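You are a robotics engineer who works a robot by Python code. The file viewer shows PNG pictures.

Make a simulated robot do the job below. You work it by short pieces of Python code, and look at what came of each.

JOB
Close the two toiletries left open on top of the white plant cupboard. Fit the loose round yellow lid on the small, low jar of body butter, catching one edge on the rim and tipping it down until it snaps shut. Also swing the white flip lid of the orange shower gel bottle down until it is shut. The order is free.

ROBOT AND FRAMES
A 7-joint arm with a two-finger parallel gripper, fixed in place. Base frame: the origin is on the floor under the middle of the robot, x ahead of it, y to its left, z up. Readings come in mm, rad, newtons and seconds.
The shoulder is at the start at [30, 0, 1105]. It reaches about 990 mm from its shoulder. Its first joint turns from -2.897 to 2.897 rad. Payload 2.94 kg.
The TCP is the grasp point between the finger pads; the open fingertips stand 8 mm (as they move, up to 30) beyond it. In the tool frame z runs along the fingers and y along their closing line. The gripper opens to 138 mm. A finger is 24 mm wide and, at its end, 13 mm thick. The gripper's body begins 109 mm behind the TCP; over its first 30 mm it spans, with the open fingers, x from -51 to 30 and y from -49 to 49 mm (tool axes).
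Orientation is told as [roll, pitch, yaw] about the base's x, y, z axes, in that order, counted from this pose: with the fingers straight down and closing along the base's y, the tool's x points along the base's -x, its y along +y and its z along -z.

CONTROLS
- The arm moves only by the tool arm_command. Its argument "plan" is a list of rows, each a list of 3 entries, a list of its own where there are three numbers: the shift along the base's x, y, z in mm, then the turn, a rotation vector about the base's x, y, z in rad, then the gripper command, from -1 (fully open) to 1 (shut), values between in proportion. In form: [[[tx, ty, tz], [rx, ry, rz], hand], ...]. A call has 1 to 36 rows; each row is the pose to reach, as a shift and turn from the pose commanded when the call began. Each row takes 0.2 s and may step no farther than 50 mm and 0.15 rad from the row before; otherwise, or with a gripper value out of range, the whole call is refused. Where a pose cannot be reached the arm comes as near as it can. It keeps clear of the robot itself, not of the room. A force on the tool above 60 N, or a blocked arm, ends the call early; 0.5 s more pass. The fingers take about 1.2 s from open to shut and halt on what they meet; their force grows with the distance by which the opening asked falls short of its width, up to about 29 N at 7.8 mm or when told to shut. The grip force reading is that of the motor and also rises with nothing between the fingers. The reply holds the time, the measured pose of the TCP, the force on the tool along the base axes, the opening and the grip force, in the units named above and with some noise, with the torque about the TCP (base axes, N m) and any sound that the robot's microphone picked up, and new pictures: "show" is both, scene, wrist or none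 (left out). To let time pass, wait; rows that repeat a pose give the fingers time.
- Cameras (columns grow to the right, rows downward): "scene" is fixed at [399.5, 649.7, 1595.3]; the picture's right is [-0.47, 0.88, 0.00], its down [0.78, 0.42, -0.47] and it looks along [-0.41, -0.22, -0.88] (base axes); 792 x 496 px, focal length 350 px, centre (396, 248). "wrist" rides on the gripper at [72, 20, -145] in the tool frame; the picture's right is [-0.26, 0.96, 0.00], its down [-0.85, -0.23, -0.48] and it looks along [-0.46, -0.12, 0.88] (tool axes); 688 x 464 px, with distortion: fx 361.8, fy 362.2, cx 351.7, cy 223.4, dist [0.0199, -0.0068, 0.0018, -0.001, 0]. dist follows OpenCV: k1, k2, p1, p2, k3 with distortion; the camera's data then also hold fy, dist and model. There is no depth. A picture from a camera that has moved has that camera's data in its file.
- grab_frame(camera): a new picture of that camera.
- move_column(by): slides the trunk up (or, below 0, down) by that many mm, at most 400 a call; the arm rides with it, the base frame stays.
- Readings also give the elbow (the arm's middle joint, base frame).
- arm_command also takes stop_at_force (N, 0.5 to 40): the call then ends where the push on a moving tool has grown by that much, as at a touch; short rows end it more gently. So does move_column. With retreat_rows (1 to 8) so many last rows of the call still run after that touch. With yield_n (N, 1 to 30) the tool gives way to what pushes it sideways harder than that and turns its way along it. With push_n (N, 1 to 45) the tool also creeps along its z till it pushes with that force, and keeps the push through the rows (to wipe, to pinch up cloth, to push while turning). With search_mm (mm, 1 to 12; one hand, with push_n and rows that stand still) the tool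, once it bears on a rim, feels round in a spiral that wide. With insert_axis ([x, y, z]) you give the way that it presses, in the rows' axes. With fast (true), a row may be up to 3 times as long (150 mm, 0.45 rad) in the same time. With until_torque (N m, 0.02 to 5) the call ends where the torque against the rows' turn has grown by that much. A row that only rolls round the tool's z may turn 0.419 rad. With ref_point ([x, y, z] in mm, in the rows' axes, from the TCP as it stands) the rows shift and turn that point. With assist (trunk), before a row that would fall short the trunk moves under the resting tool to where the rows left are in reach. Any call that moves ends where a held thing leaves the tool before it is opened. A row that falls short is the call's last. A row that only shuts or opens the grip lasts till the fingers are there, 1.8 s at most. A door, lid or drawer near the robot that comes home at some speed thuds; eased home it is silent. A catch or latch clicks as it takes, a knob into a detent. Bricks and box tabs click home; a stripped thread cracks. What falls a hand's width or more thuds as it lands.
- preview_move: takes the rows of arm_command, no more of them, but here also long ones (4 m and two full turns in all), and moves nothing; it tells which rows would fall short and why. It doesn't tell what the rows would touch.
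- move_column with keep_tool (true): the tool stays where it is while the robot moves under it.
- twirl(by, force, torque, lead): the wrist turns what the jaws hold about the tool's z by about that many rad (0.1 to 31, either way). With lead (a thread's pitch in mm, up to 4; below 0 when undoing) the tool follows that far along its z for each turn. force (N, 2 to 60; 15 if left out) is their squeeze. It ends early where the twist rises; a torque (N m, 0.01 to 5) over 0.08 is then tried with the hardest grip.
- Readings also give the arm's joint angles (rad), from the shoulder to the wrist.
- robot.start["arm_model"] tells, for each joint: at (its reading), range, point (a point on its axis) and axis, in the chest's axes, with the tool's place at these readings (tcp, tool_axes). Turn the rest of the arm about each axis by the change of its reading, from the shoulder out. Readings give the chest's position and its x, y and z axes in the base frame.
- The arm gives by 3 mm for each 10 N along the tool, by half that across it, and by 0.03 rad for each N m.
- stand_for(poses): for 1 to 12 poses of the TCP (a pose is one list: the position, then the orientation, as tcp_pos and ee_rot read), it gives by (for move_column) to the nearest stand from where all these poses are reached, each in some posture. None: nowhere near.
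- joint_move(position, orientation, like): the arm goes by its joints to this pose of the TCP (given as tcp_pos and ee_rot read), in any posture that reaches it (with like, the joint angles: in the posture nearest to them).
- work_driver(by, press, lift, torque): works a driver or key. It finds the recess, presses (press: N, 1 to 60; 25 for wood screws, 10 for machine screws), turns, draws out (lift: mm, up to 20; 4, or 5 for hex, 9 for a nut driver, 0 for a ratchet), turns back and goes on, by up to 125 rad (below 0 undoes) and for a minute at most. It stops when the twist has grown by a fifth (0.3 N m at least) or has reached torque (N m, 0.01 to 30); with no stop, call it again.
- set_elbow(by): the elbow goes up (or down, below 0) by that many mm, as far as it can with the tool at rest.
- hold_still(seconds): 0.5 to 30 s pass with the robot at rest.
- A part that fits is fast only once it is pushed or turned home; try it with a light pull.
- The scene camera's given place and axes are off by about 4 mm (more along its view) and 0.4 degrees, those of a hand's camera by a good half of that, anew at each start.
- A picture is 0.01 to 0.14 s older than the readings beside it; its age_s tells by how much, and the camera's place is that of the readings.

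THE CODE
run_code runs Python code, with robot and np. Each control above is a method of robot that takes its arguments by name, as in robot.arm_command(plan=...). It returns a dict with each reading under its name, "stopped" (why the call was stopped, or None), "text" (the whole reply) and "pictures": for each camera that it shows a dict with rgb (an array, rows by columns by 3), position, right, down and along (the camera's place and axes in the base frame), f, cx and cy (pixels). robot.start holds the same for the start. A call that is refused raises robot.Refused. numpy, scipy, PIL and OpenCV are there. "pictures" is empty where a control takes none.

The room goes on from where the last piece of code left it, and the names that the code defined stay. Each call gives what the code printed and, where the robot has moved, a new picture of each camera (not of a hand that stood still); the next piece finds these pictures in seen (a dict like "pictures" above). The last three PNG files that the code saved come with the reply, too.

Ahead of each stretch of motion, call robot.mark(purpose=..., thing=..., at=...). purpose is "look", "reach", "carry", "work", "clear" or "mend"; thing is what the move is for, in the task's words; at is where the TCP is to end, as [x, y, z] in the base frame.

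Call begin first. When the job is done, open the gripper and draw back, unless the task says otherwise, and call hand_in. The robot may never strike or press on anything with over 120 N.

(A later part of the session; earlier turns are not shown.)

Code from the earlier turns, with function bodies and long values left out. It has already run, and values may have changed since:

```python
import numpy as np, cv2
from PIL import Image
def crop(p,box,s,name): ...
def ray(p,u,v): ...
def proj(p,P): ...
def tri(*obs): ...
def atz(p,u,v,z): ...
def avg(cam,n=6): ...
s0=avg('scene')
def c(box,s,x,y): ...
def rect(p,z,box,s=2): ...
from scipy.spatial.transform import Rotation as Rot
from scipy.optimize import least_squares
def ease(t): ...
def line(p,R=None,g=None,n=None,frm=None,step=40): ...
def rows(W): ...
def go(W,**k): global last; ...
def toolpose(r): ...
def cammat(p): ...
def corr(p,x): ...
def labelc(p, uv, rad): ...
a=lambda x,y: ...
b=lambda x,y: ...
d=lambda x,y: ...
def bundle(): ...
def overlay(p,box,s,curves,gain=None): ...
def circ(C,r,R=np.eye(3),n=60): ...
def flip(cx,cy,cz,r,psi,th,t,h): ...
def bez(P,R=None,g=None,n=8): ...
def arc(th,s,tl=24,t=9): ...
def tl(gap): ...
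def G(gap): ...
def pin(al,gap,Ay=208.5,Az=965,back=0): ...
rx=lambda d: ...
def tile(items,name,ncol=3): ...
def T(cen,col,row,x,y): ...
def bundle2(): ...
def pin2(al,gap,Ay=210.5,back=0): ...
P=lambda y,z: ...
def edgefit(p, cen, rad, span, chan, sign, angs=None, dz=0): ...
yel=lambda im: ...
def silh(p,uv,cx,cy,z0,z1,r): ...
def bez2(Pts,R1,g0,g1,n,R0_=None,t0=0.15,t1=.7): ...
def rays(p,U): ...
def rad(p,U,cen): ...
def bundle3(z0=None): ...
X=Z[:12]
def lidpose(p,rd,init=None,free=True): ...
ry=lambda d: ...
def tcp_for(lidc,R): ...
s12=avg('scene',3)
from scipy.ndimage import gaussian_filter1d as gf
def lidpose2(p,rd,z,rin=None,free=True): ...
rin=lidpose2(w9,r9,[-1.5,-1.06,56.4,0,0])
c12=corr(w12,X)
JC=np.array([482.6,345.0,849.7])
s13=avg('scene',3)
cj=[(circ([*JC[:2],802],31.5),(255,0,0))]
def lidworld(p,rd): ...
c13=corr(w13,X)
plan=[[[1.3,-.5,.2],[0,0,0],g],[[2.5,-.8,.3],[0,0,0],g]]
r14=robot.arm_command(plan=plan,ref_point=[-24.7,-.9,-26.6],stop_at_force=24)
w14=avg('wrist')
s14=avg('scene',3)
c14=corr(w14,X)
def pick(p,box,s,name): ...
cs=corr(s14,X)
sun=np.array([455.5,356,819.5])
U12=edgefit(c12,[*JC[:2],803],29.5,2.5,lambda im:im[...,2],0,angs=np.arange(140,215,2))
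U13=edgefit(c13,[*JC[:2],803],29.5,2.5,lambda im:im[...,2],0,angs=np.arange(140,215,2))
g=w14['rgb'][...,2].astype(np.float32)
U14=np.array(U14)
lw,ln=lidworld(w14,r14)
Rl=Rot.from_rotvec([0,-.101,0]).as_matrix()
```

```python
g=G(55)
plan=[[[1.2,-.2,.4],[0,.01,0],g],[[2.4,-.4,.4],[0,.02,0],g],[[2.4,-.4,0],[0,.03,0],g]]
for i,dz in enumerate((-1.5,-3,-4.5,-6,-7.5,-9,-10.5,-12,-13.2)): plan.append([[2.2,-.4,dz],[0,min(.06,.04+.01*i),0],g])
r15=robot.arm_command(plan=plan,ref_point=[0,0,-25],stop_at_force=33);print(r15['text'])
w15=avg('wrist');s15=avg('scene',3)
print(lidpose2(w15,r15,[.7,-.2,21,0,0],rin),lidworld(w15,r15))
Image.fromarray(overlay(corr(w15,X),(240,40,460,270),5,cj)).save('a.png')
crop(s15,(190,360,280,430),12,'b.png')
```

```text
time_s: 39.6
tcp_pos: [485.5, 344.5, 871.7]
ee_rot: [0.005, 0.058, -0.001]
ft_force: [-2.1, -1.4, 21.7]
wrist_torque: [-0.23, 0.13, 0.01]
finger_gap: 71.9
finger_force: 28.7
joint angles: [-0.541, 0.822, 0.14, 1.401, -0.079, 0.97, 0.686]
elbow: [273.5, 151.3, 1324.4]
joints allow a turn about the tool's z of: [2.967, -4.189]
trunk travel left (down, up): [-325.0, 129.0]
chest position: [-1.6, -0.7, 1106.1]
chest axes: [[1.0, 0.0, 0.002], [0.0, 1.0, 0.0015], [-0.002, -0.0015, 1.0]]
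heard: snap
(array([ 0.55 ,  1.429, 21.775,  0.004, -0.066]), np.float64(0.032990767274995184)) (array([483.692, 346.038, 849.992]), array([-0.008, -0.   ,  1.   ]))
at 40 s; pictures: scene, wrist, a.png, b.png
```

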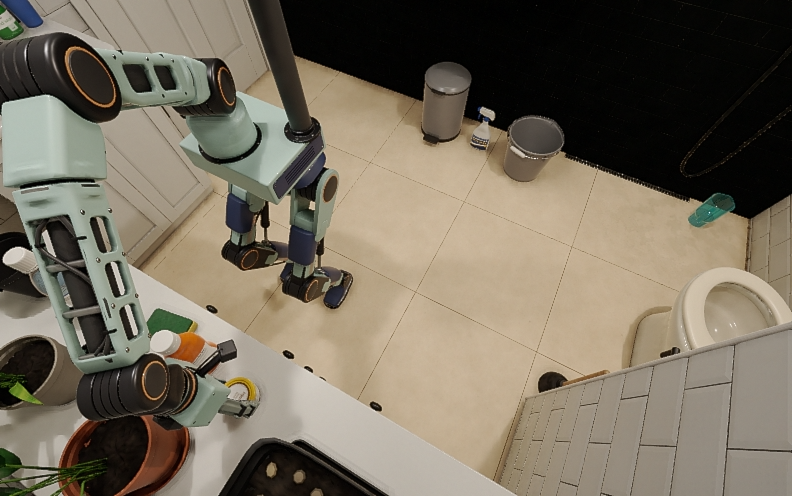

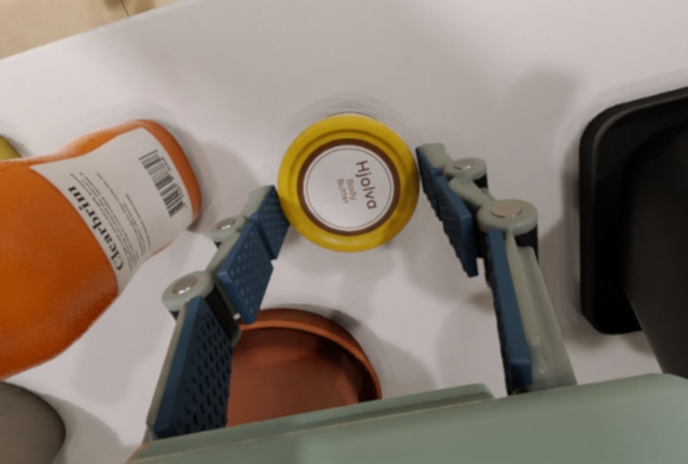

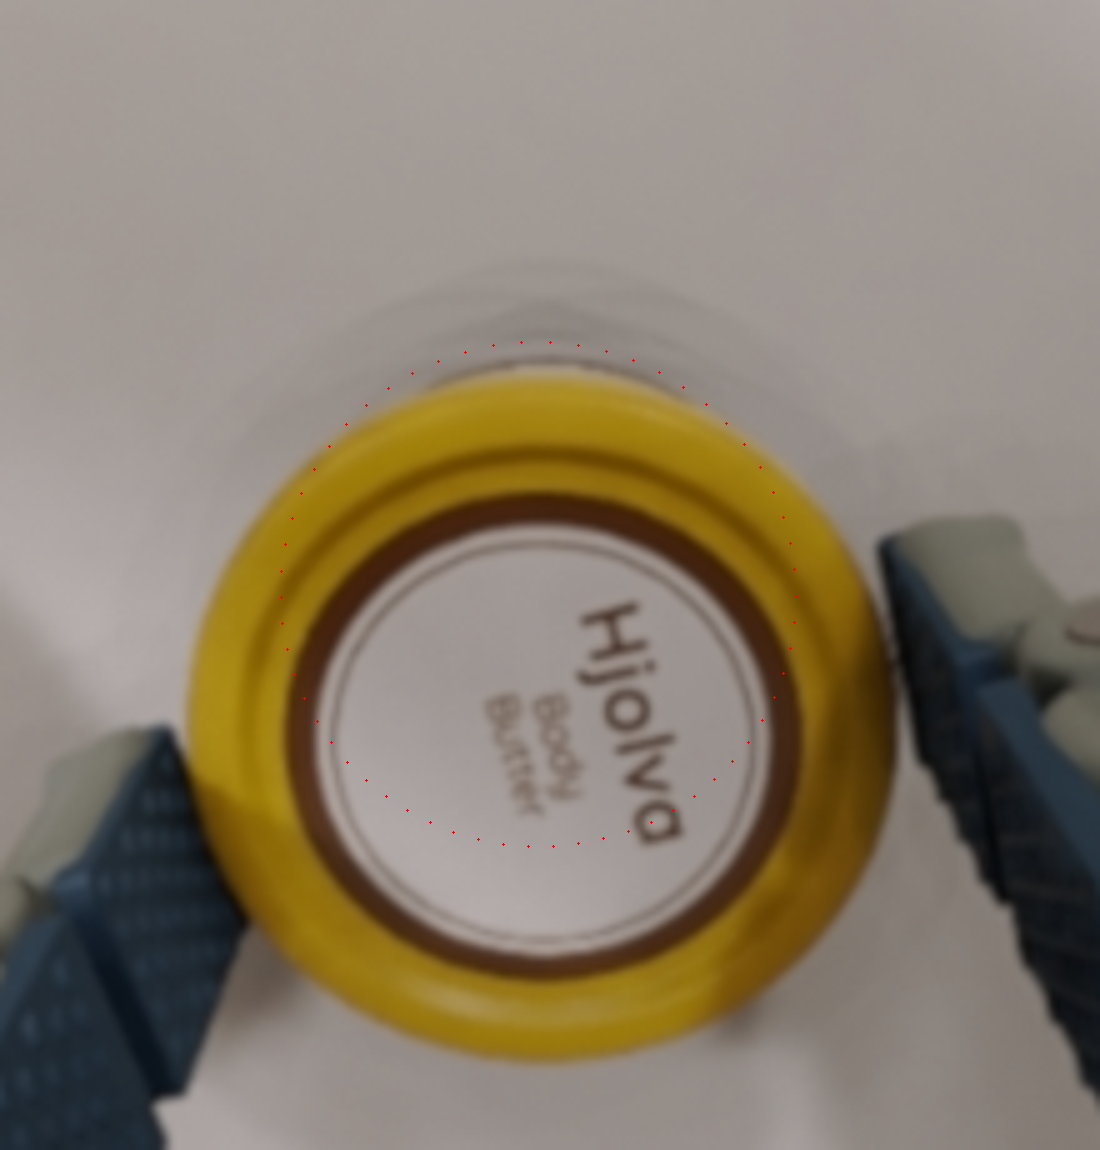

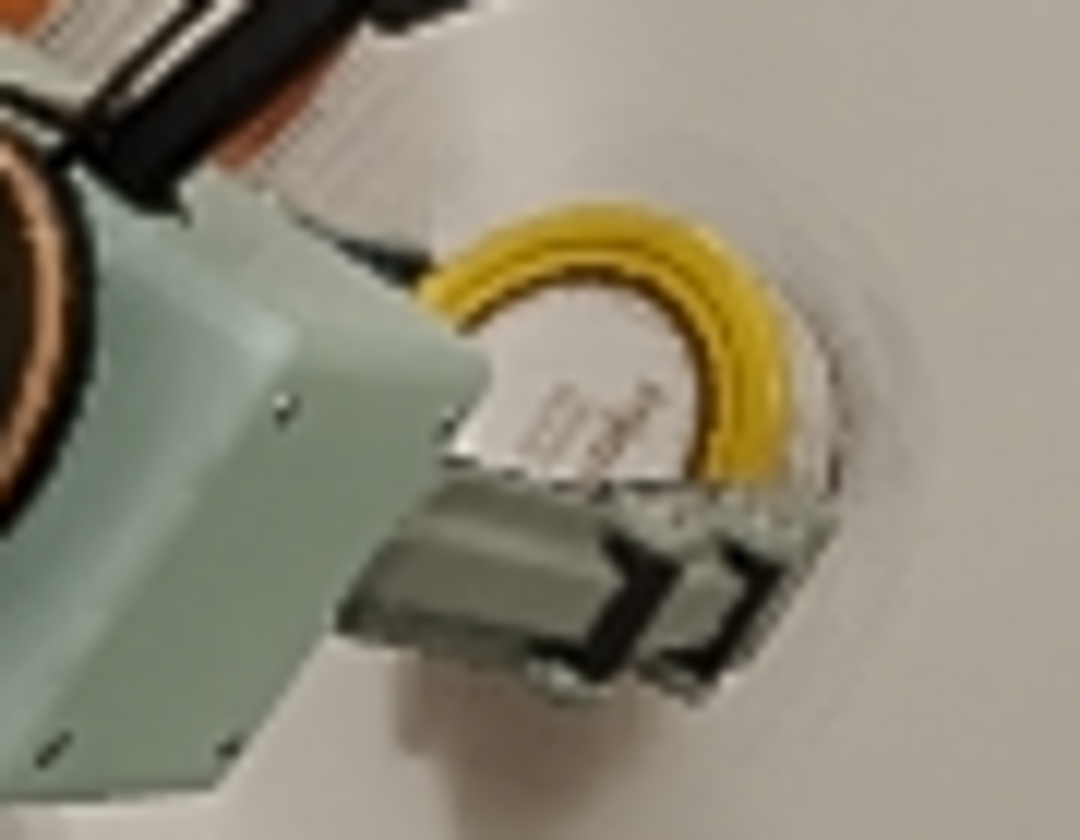

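```python
plan=[[[0,0,4],[0,0,0],G(55)],[[0,0,8],[0,0,0],G(55)],[[0,0,8],[0,0,0],G(90)],[[0,0,10],[0,0,0],G(90)]]
n=11
for i in range(1,n+1):
    t=ease(i/n);Q=[np.array(p,float) for p in ([0,0,12],[0,0,110],[-40,10,190],[-105,25,215])]
    while len(Q)>1: Q=[(1-t)*a+t*b for a,b in zip(Q,Q[1:])]
    plan.append([list(map(float,Q[0])),[0,-.06*t,0],float(G(90)+(-1-G(90))*np.clip((i-5)/4,0,1))])
print(robot.preview_move(plan=plan)['text'])
robot.mark(purpose='clear',thing='closed jar of body butter',at=[381,370,1077])
r16=robot.arm_command(plan=plan);print(r16['text'])
w16=avg('wrist');s16=avg('scene')
c16=corr(w16,X);t,Rm=toolpose(r16)
print(lidpose2(w16,r16,np.r_[Rm.T@(np.array([483.7,345.8,850])-t),0,0],rin))
z,_=lidpose2(w16,r16,np.r_[Rm.T@(np.array([483.7,345.8,850])-t),0,0],rin);print(t+Rm@z[:3],Rm@Rot.from_rotvec([z[3],z[4],0]).apply([0,0,-1]))
crop(w16,(170,110,430,290),5,'a.png');crop(s16,(130,295,280,430),8,'b.png')
```

```text
every row is in reach
time_s: 43.1
tcp_pos: [381.1, 369.2, 1074.3]
ee_rot: [0.006, 0.001, -0.002]
ft_force: [-0.4, -0.4, -0.1]
wrist_torque: [-0.05, 0.0, -0.01]
finger_gap: 138.1
finger_force: 0.1
joint angles: [-0.674, 0.386, 0.18, 1.513, -0.066, 1.246, 0.862]
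elbow: [158.2, 107.2, 1424.3]
joints allow a turn about the tool's z of: [2.269, -4.538]
trunk travel left (down, up): [-325.0, 129.0]
chest position: [0.4, -0.5, 1105.5]
chest axes: [[1.0, 0.0, 0.0], [0.0, 1.0, 0.0], [0.0, 0.0, 1.0]]
(array([-101.625,  -24.559,  220.851,    0.001,    0.007]), np.float64(0.237082470733853))
[482.458 345.764 853.204] [ 0.008 -0.005  1.   ]
at 43 s; pictures: scene, wrist, a.png, b.png
```

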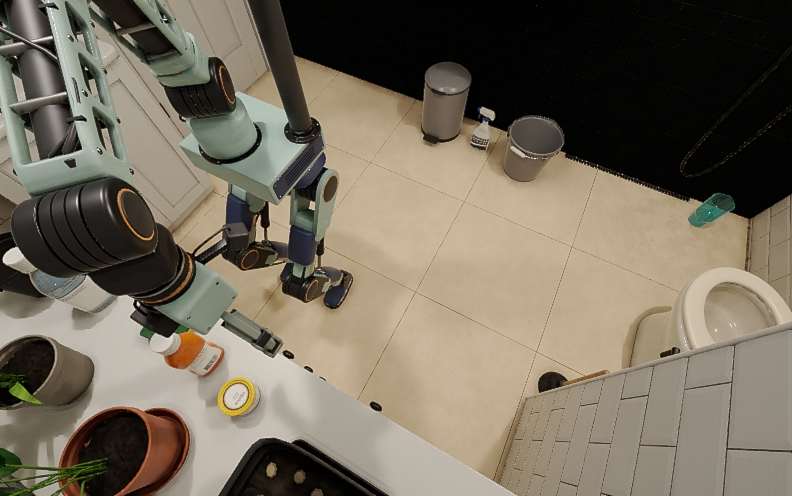

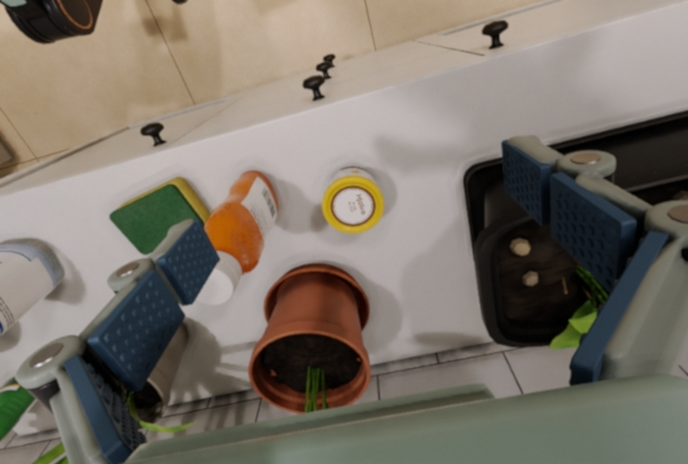

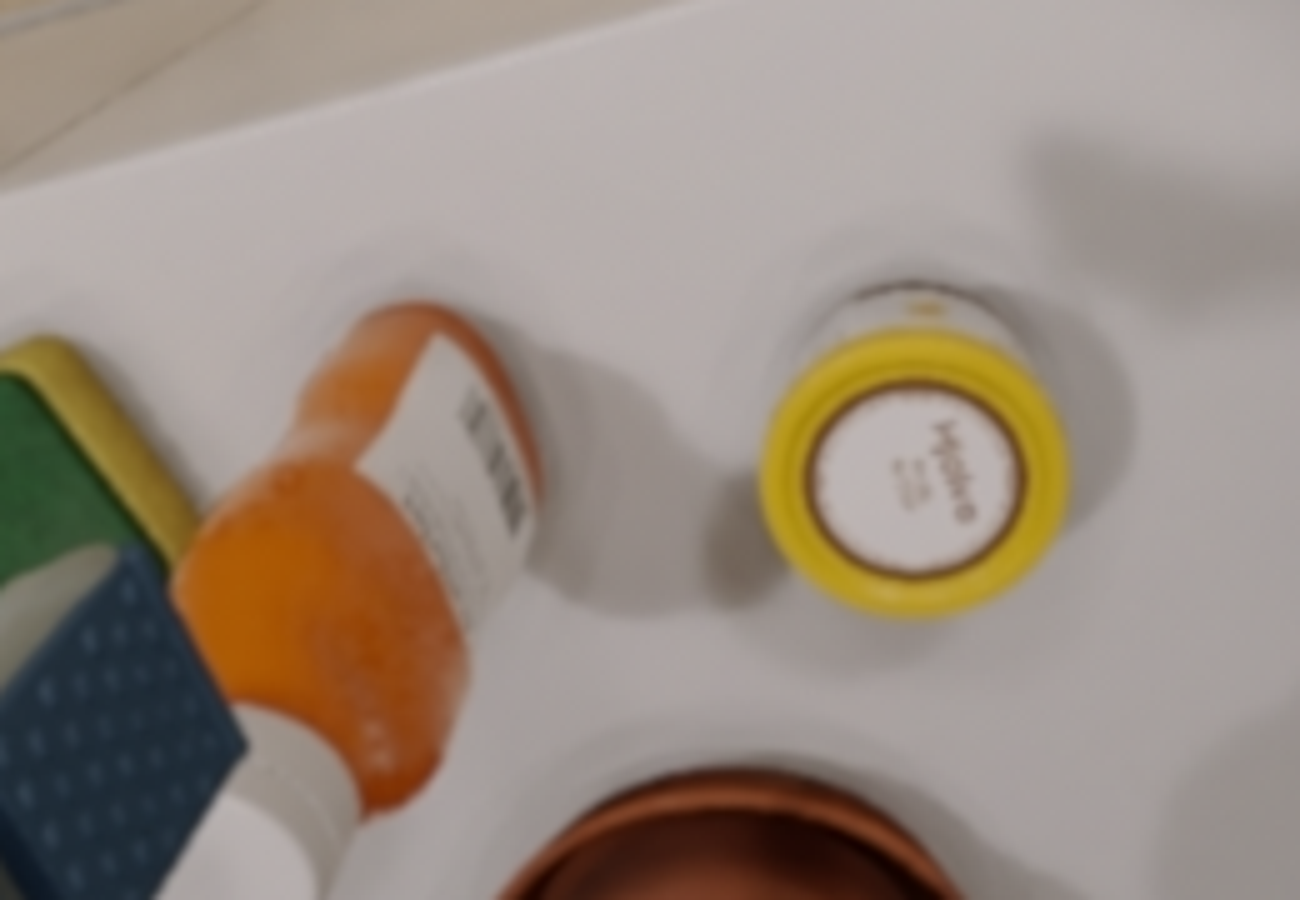

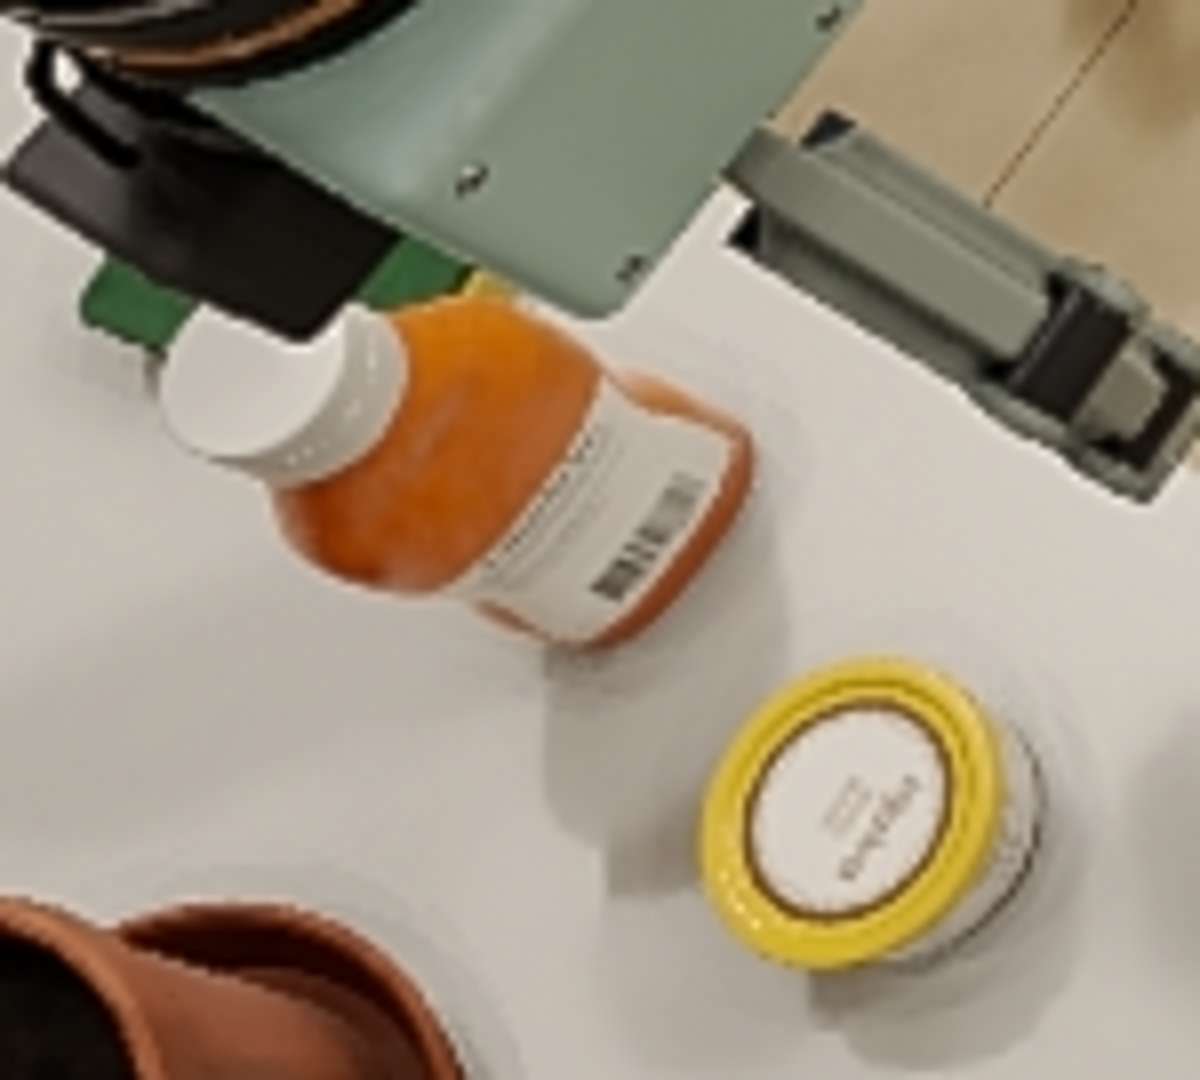

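Request:
hand_in()

```text
Handed in.
```

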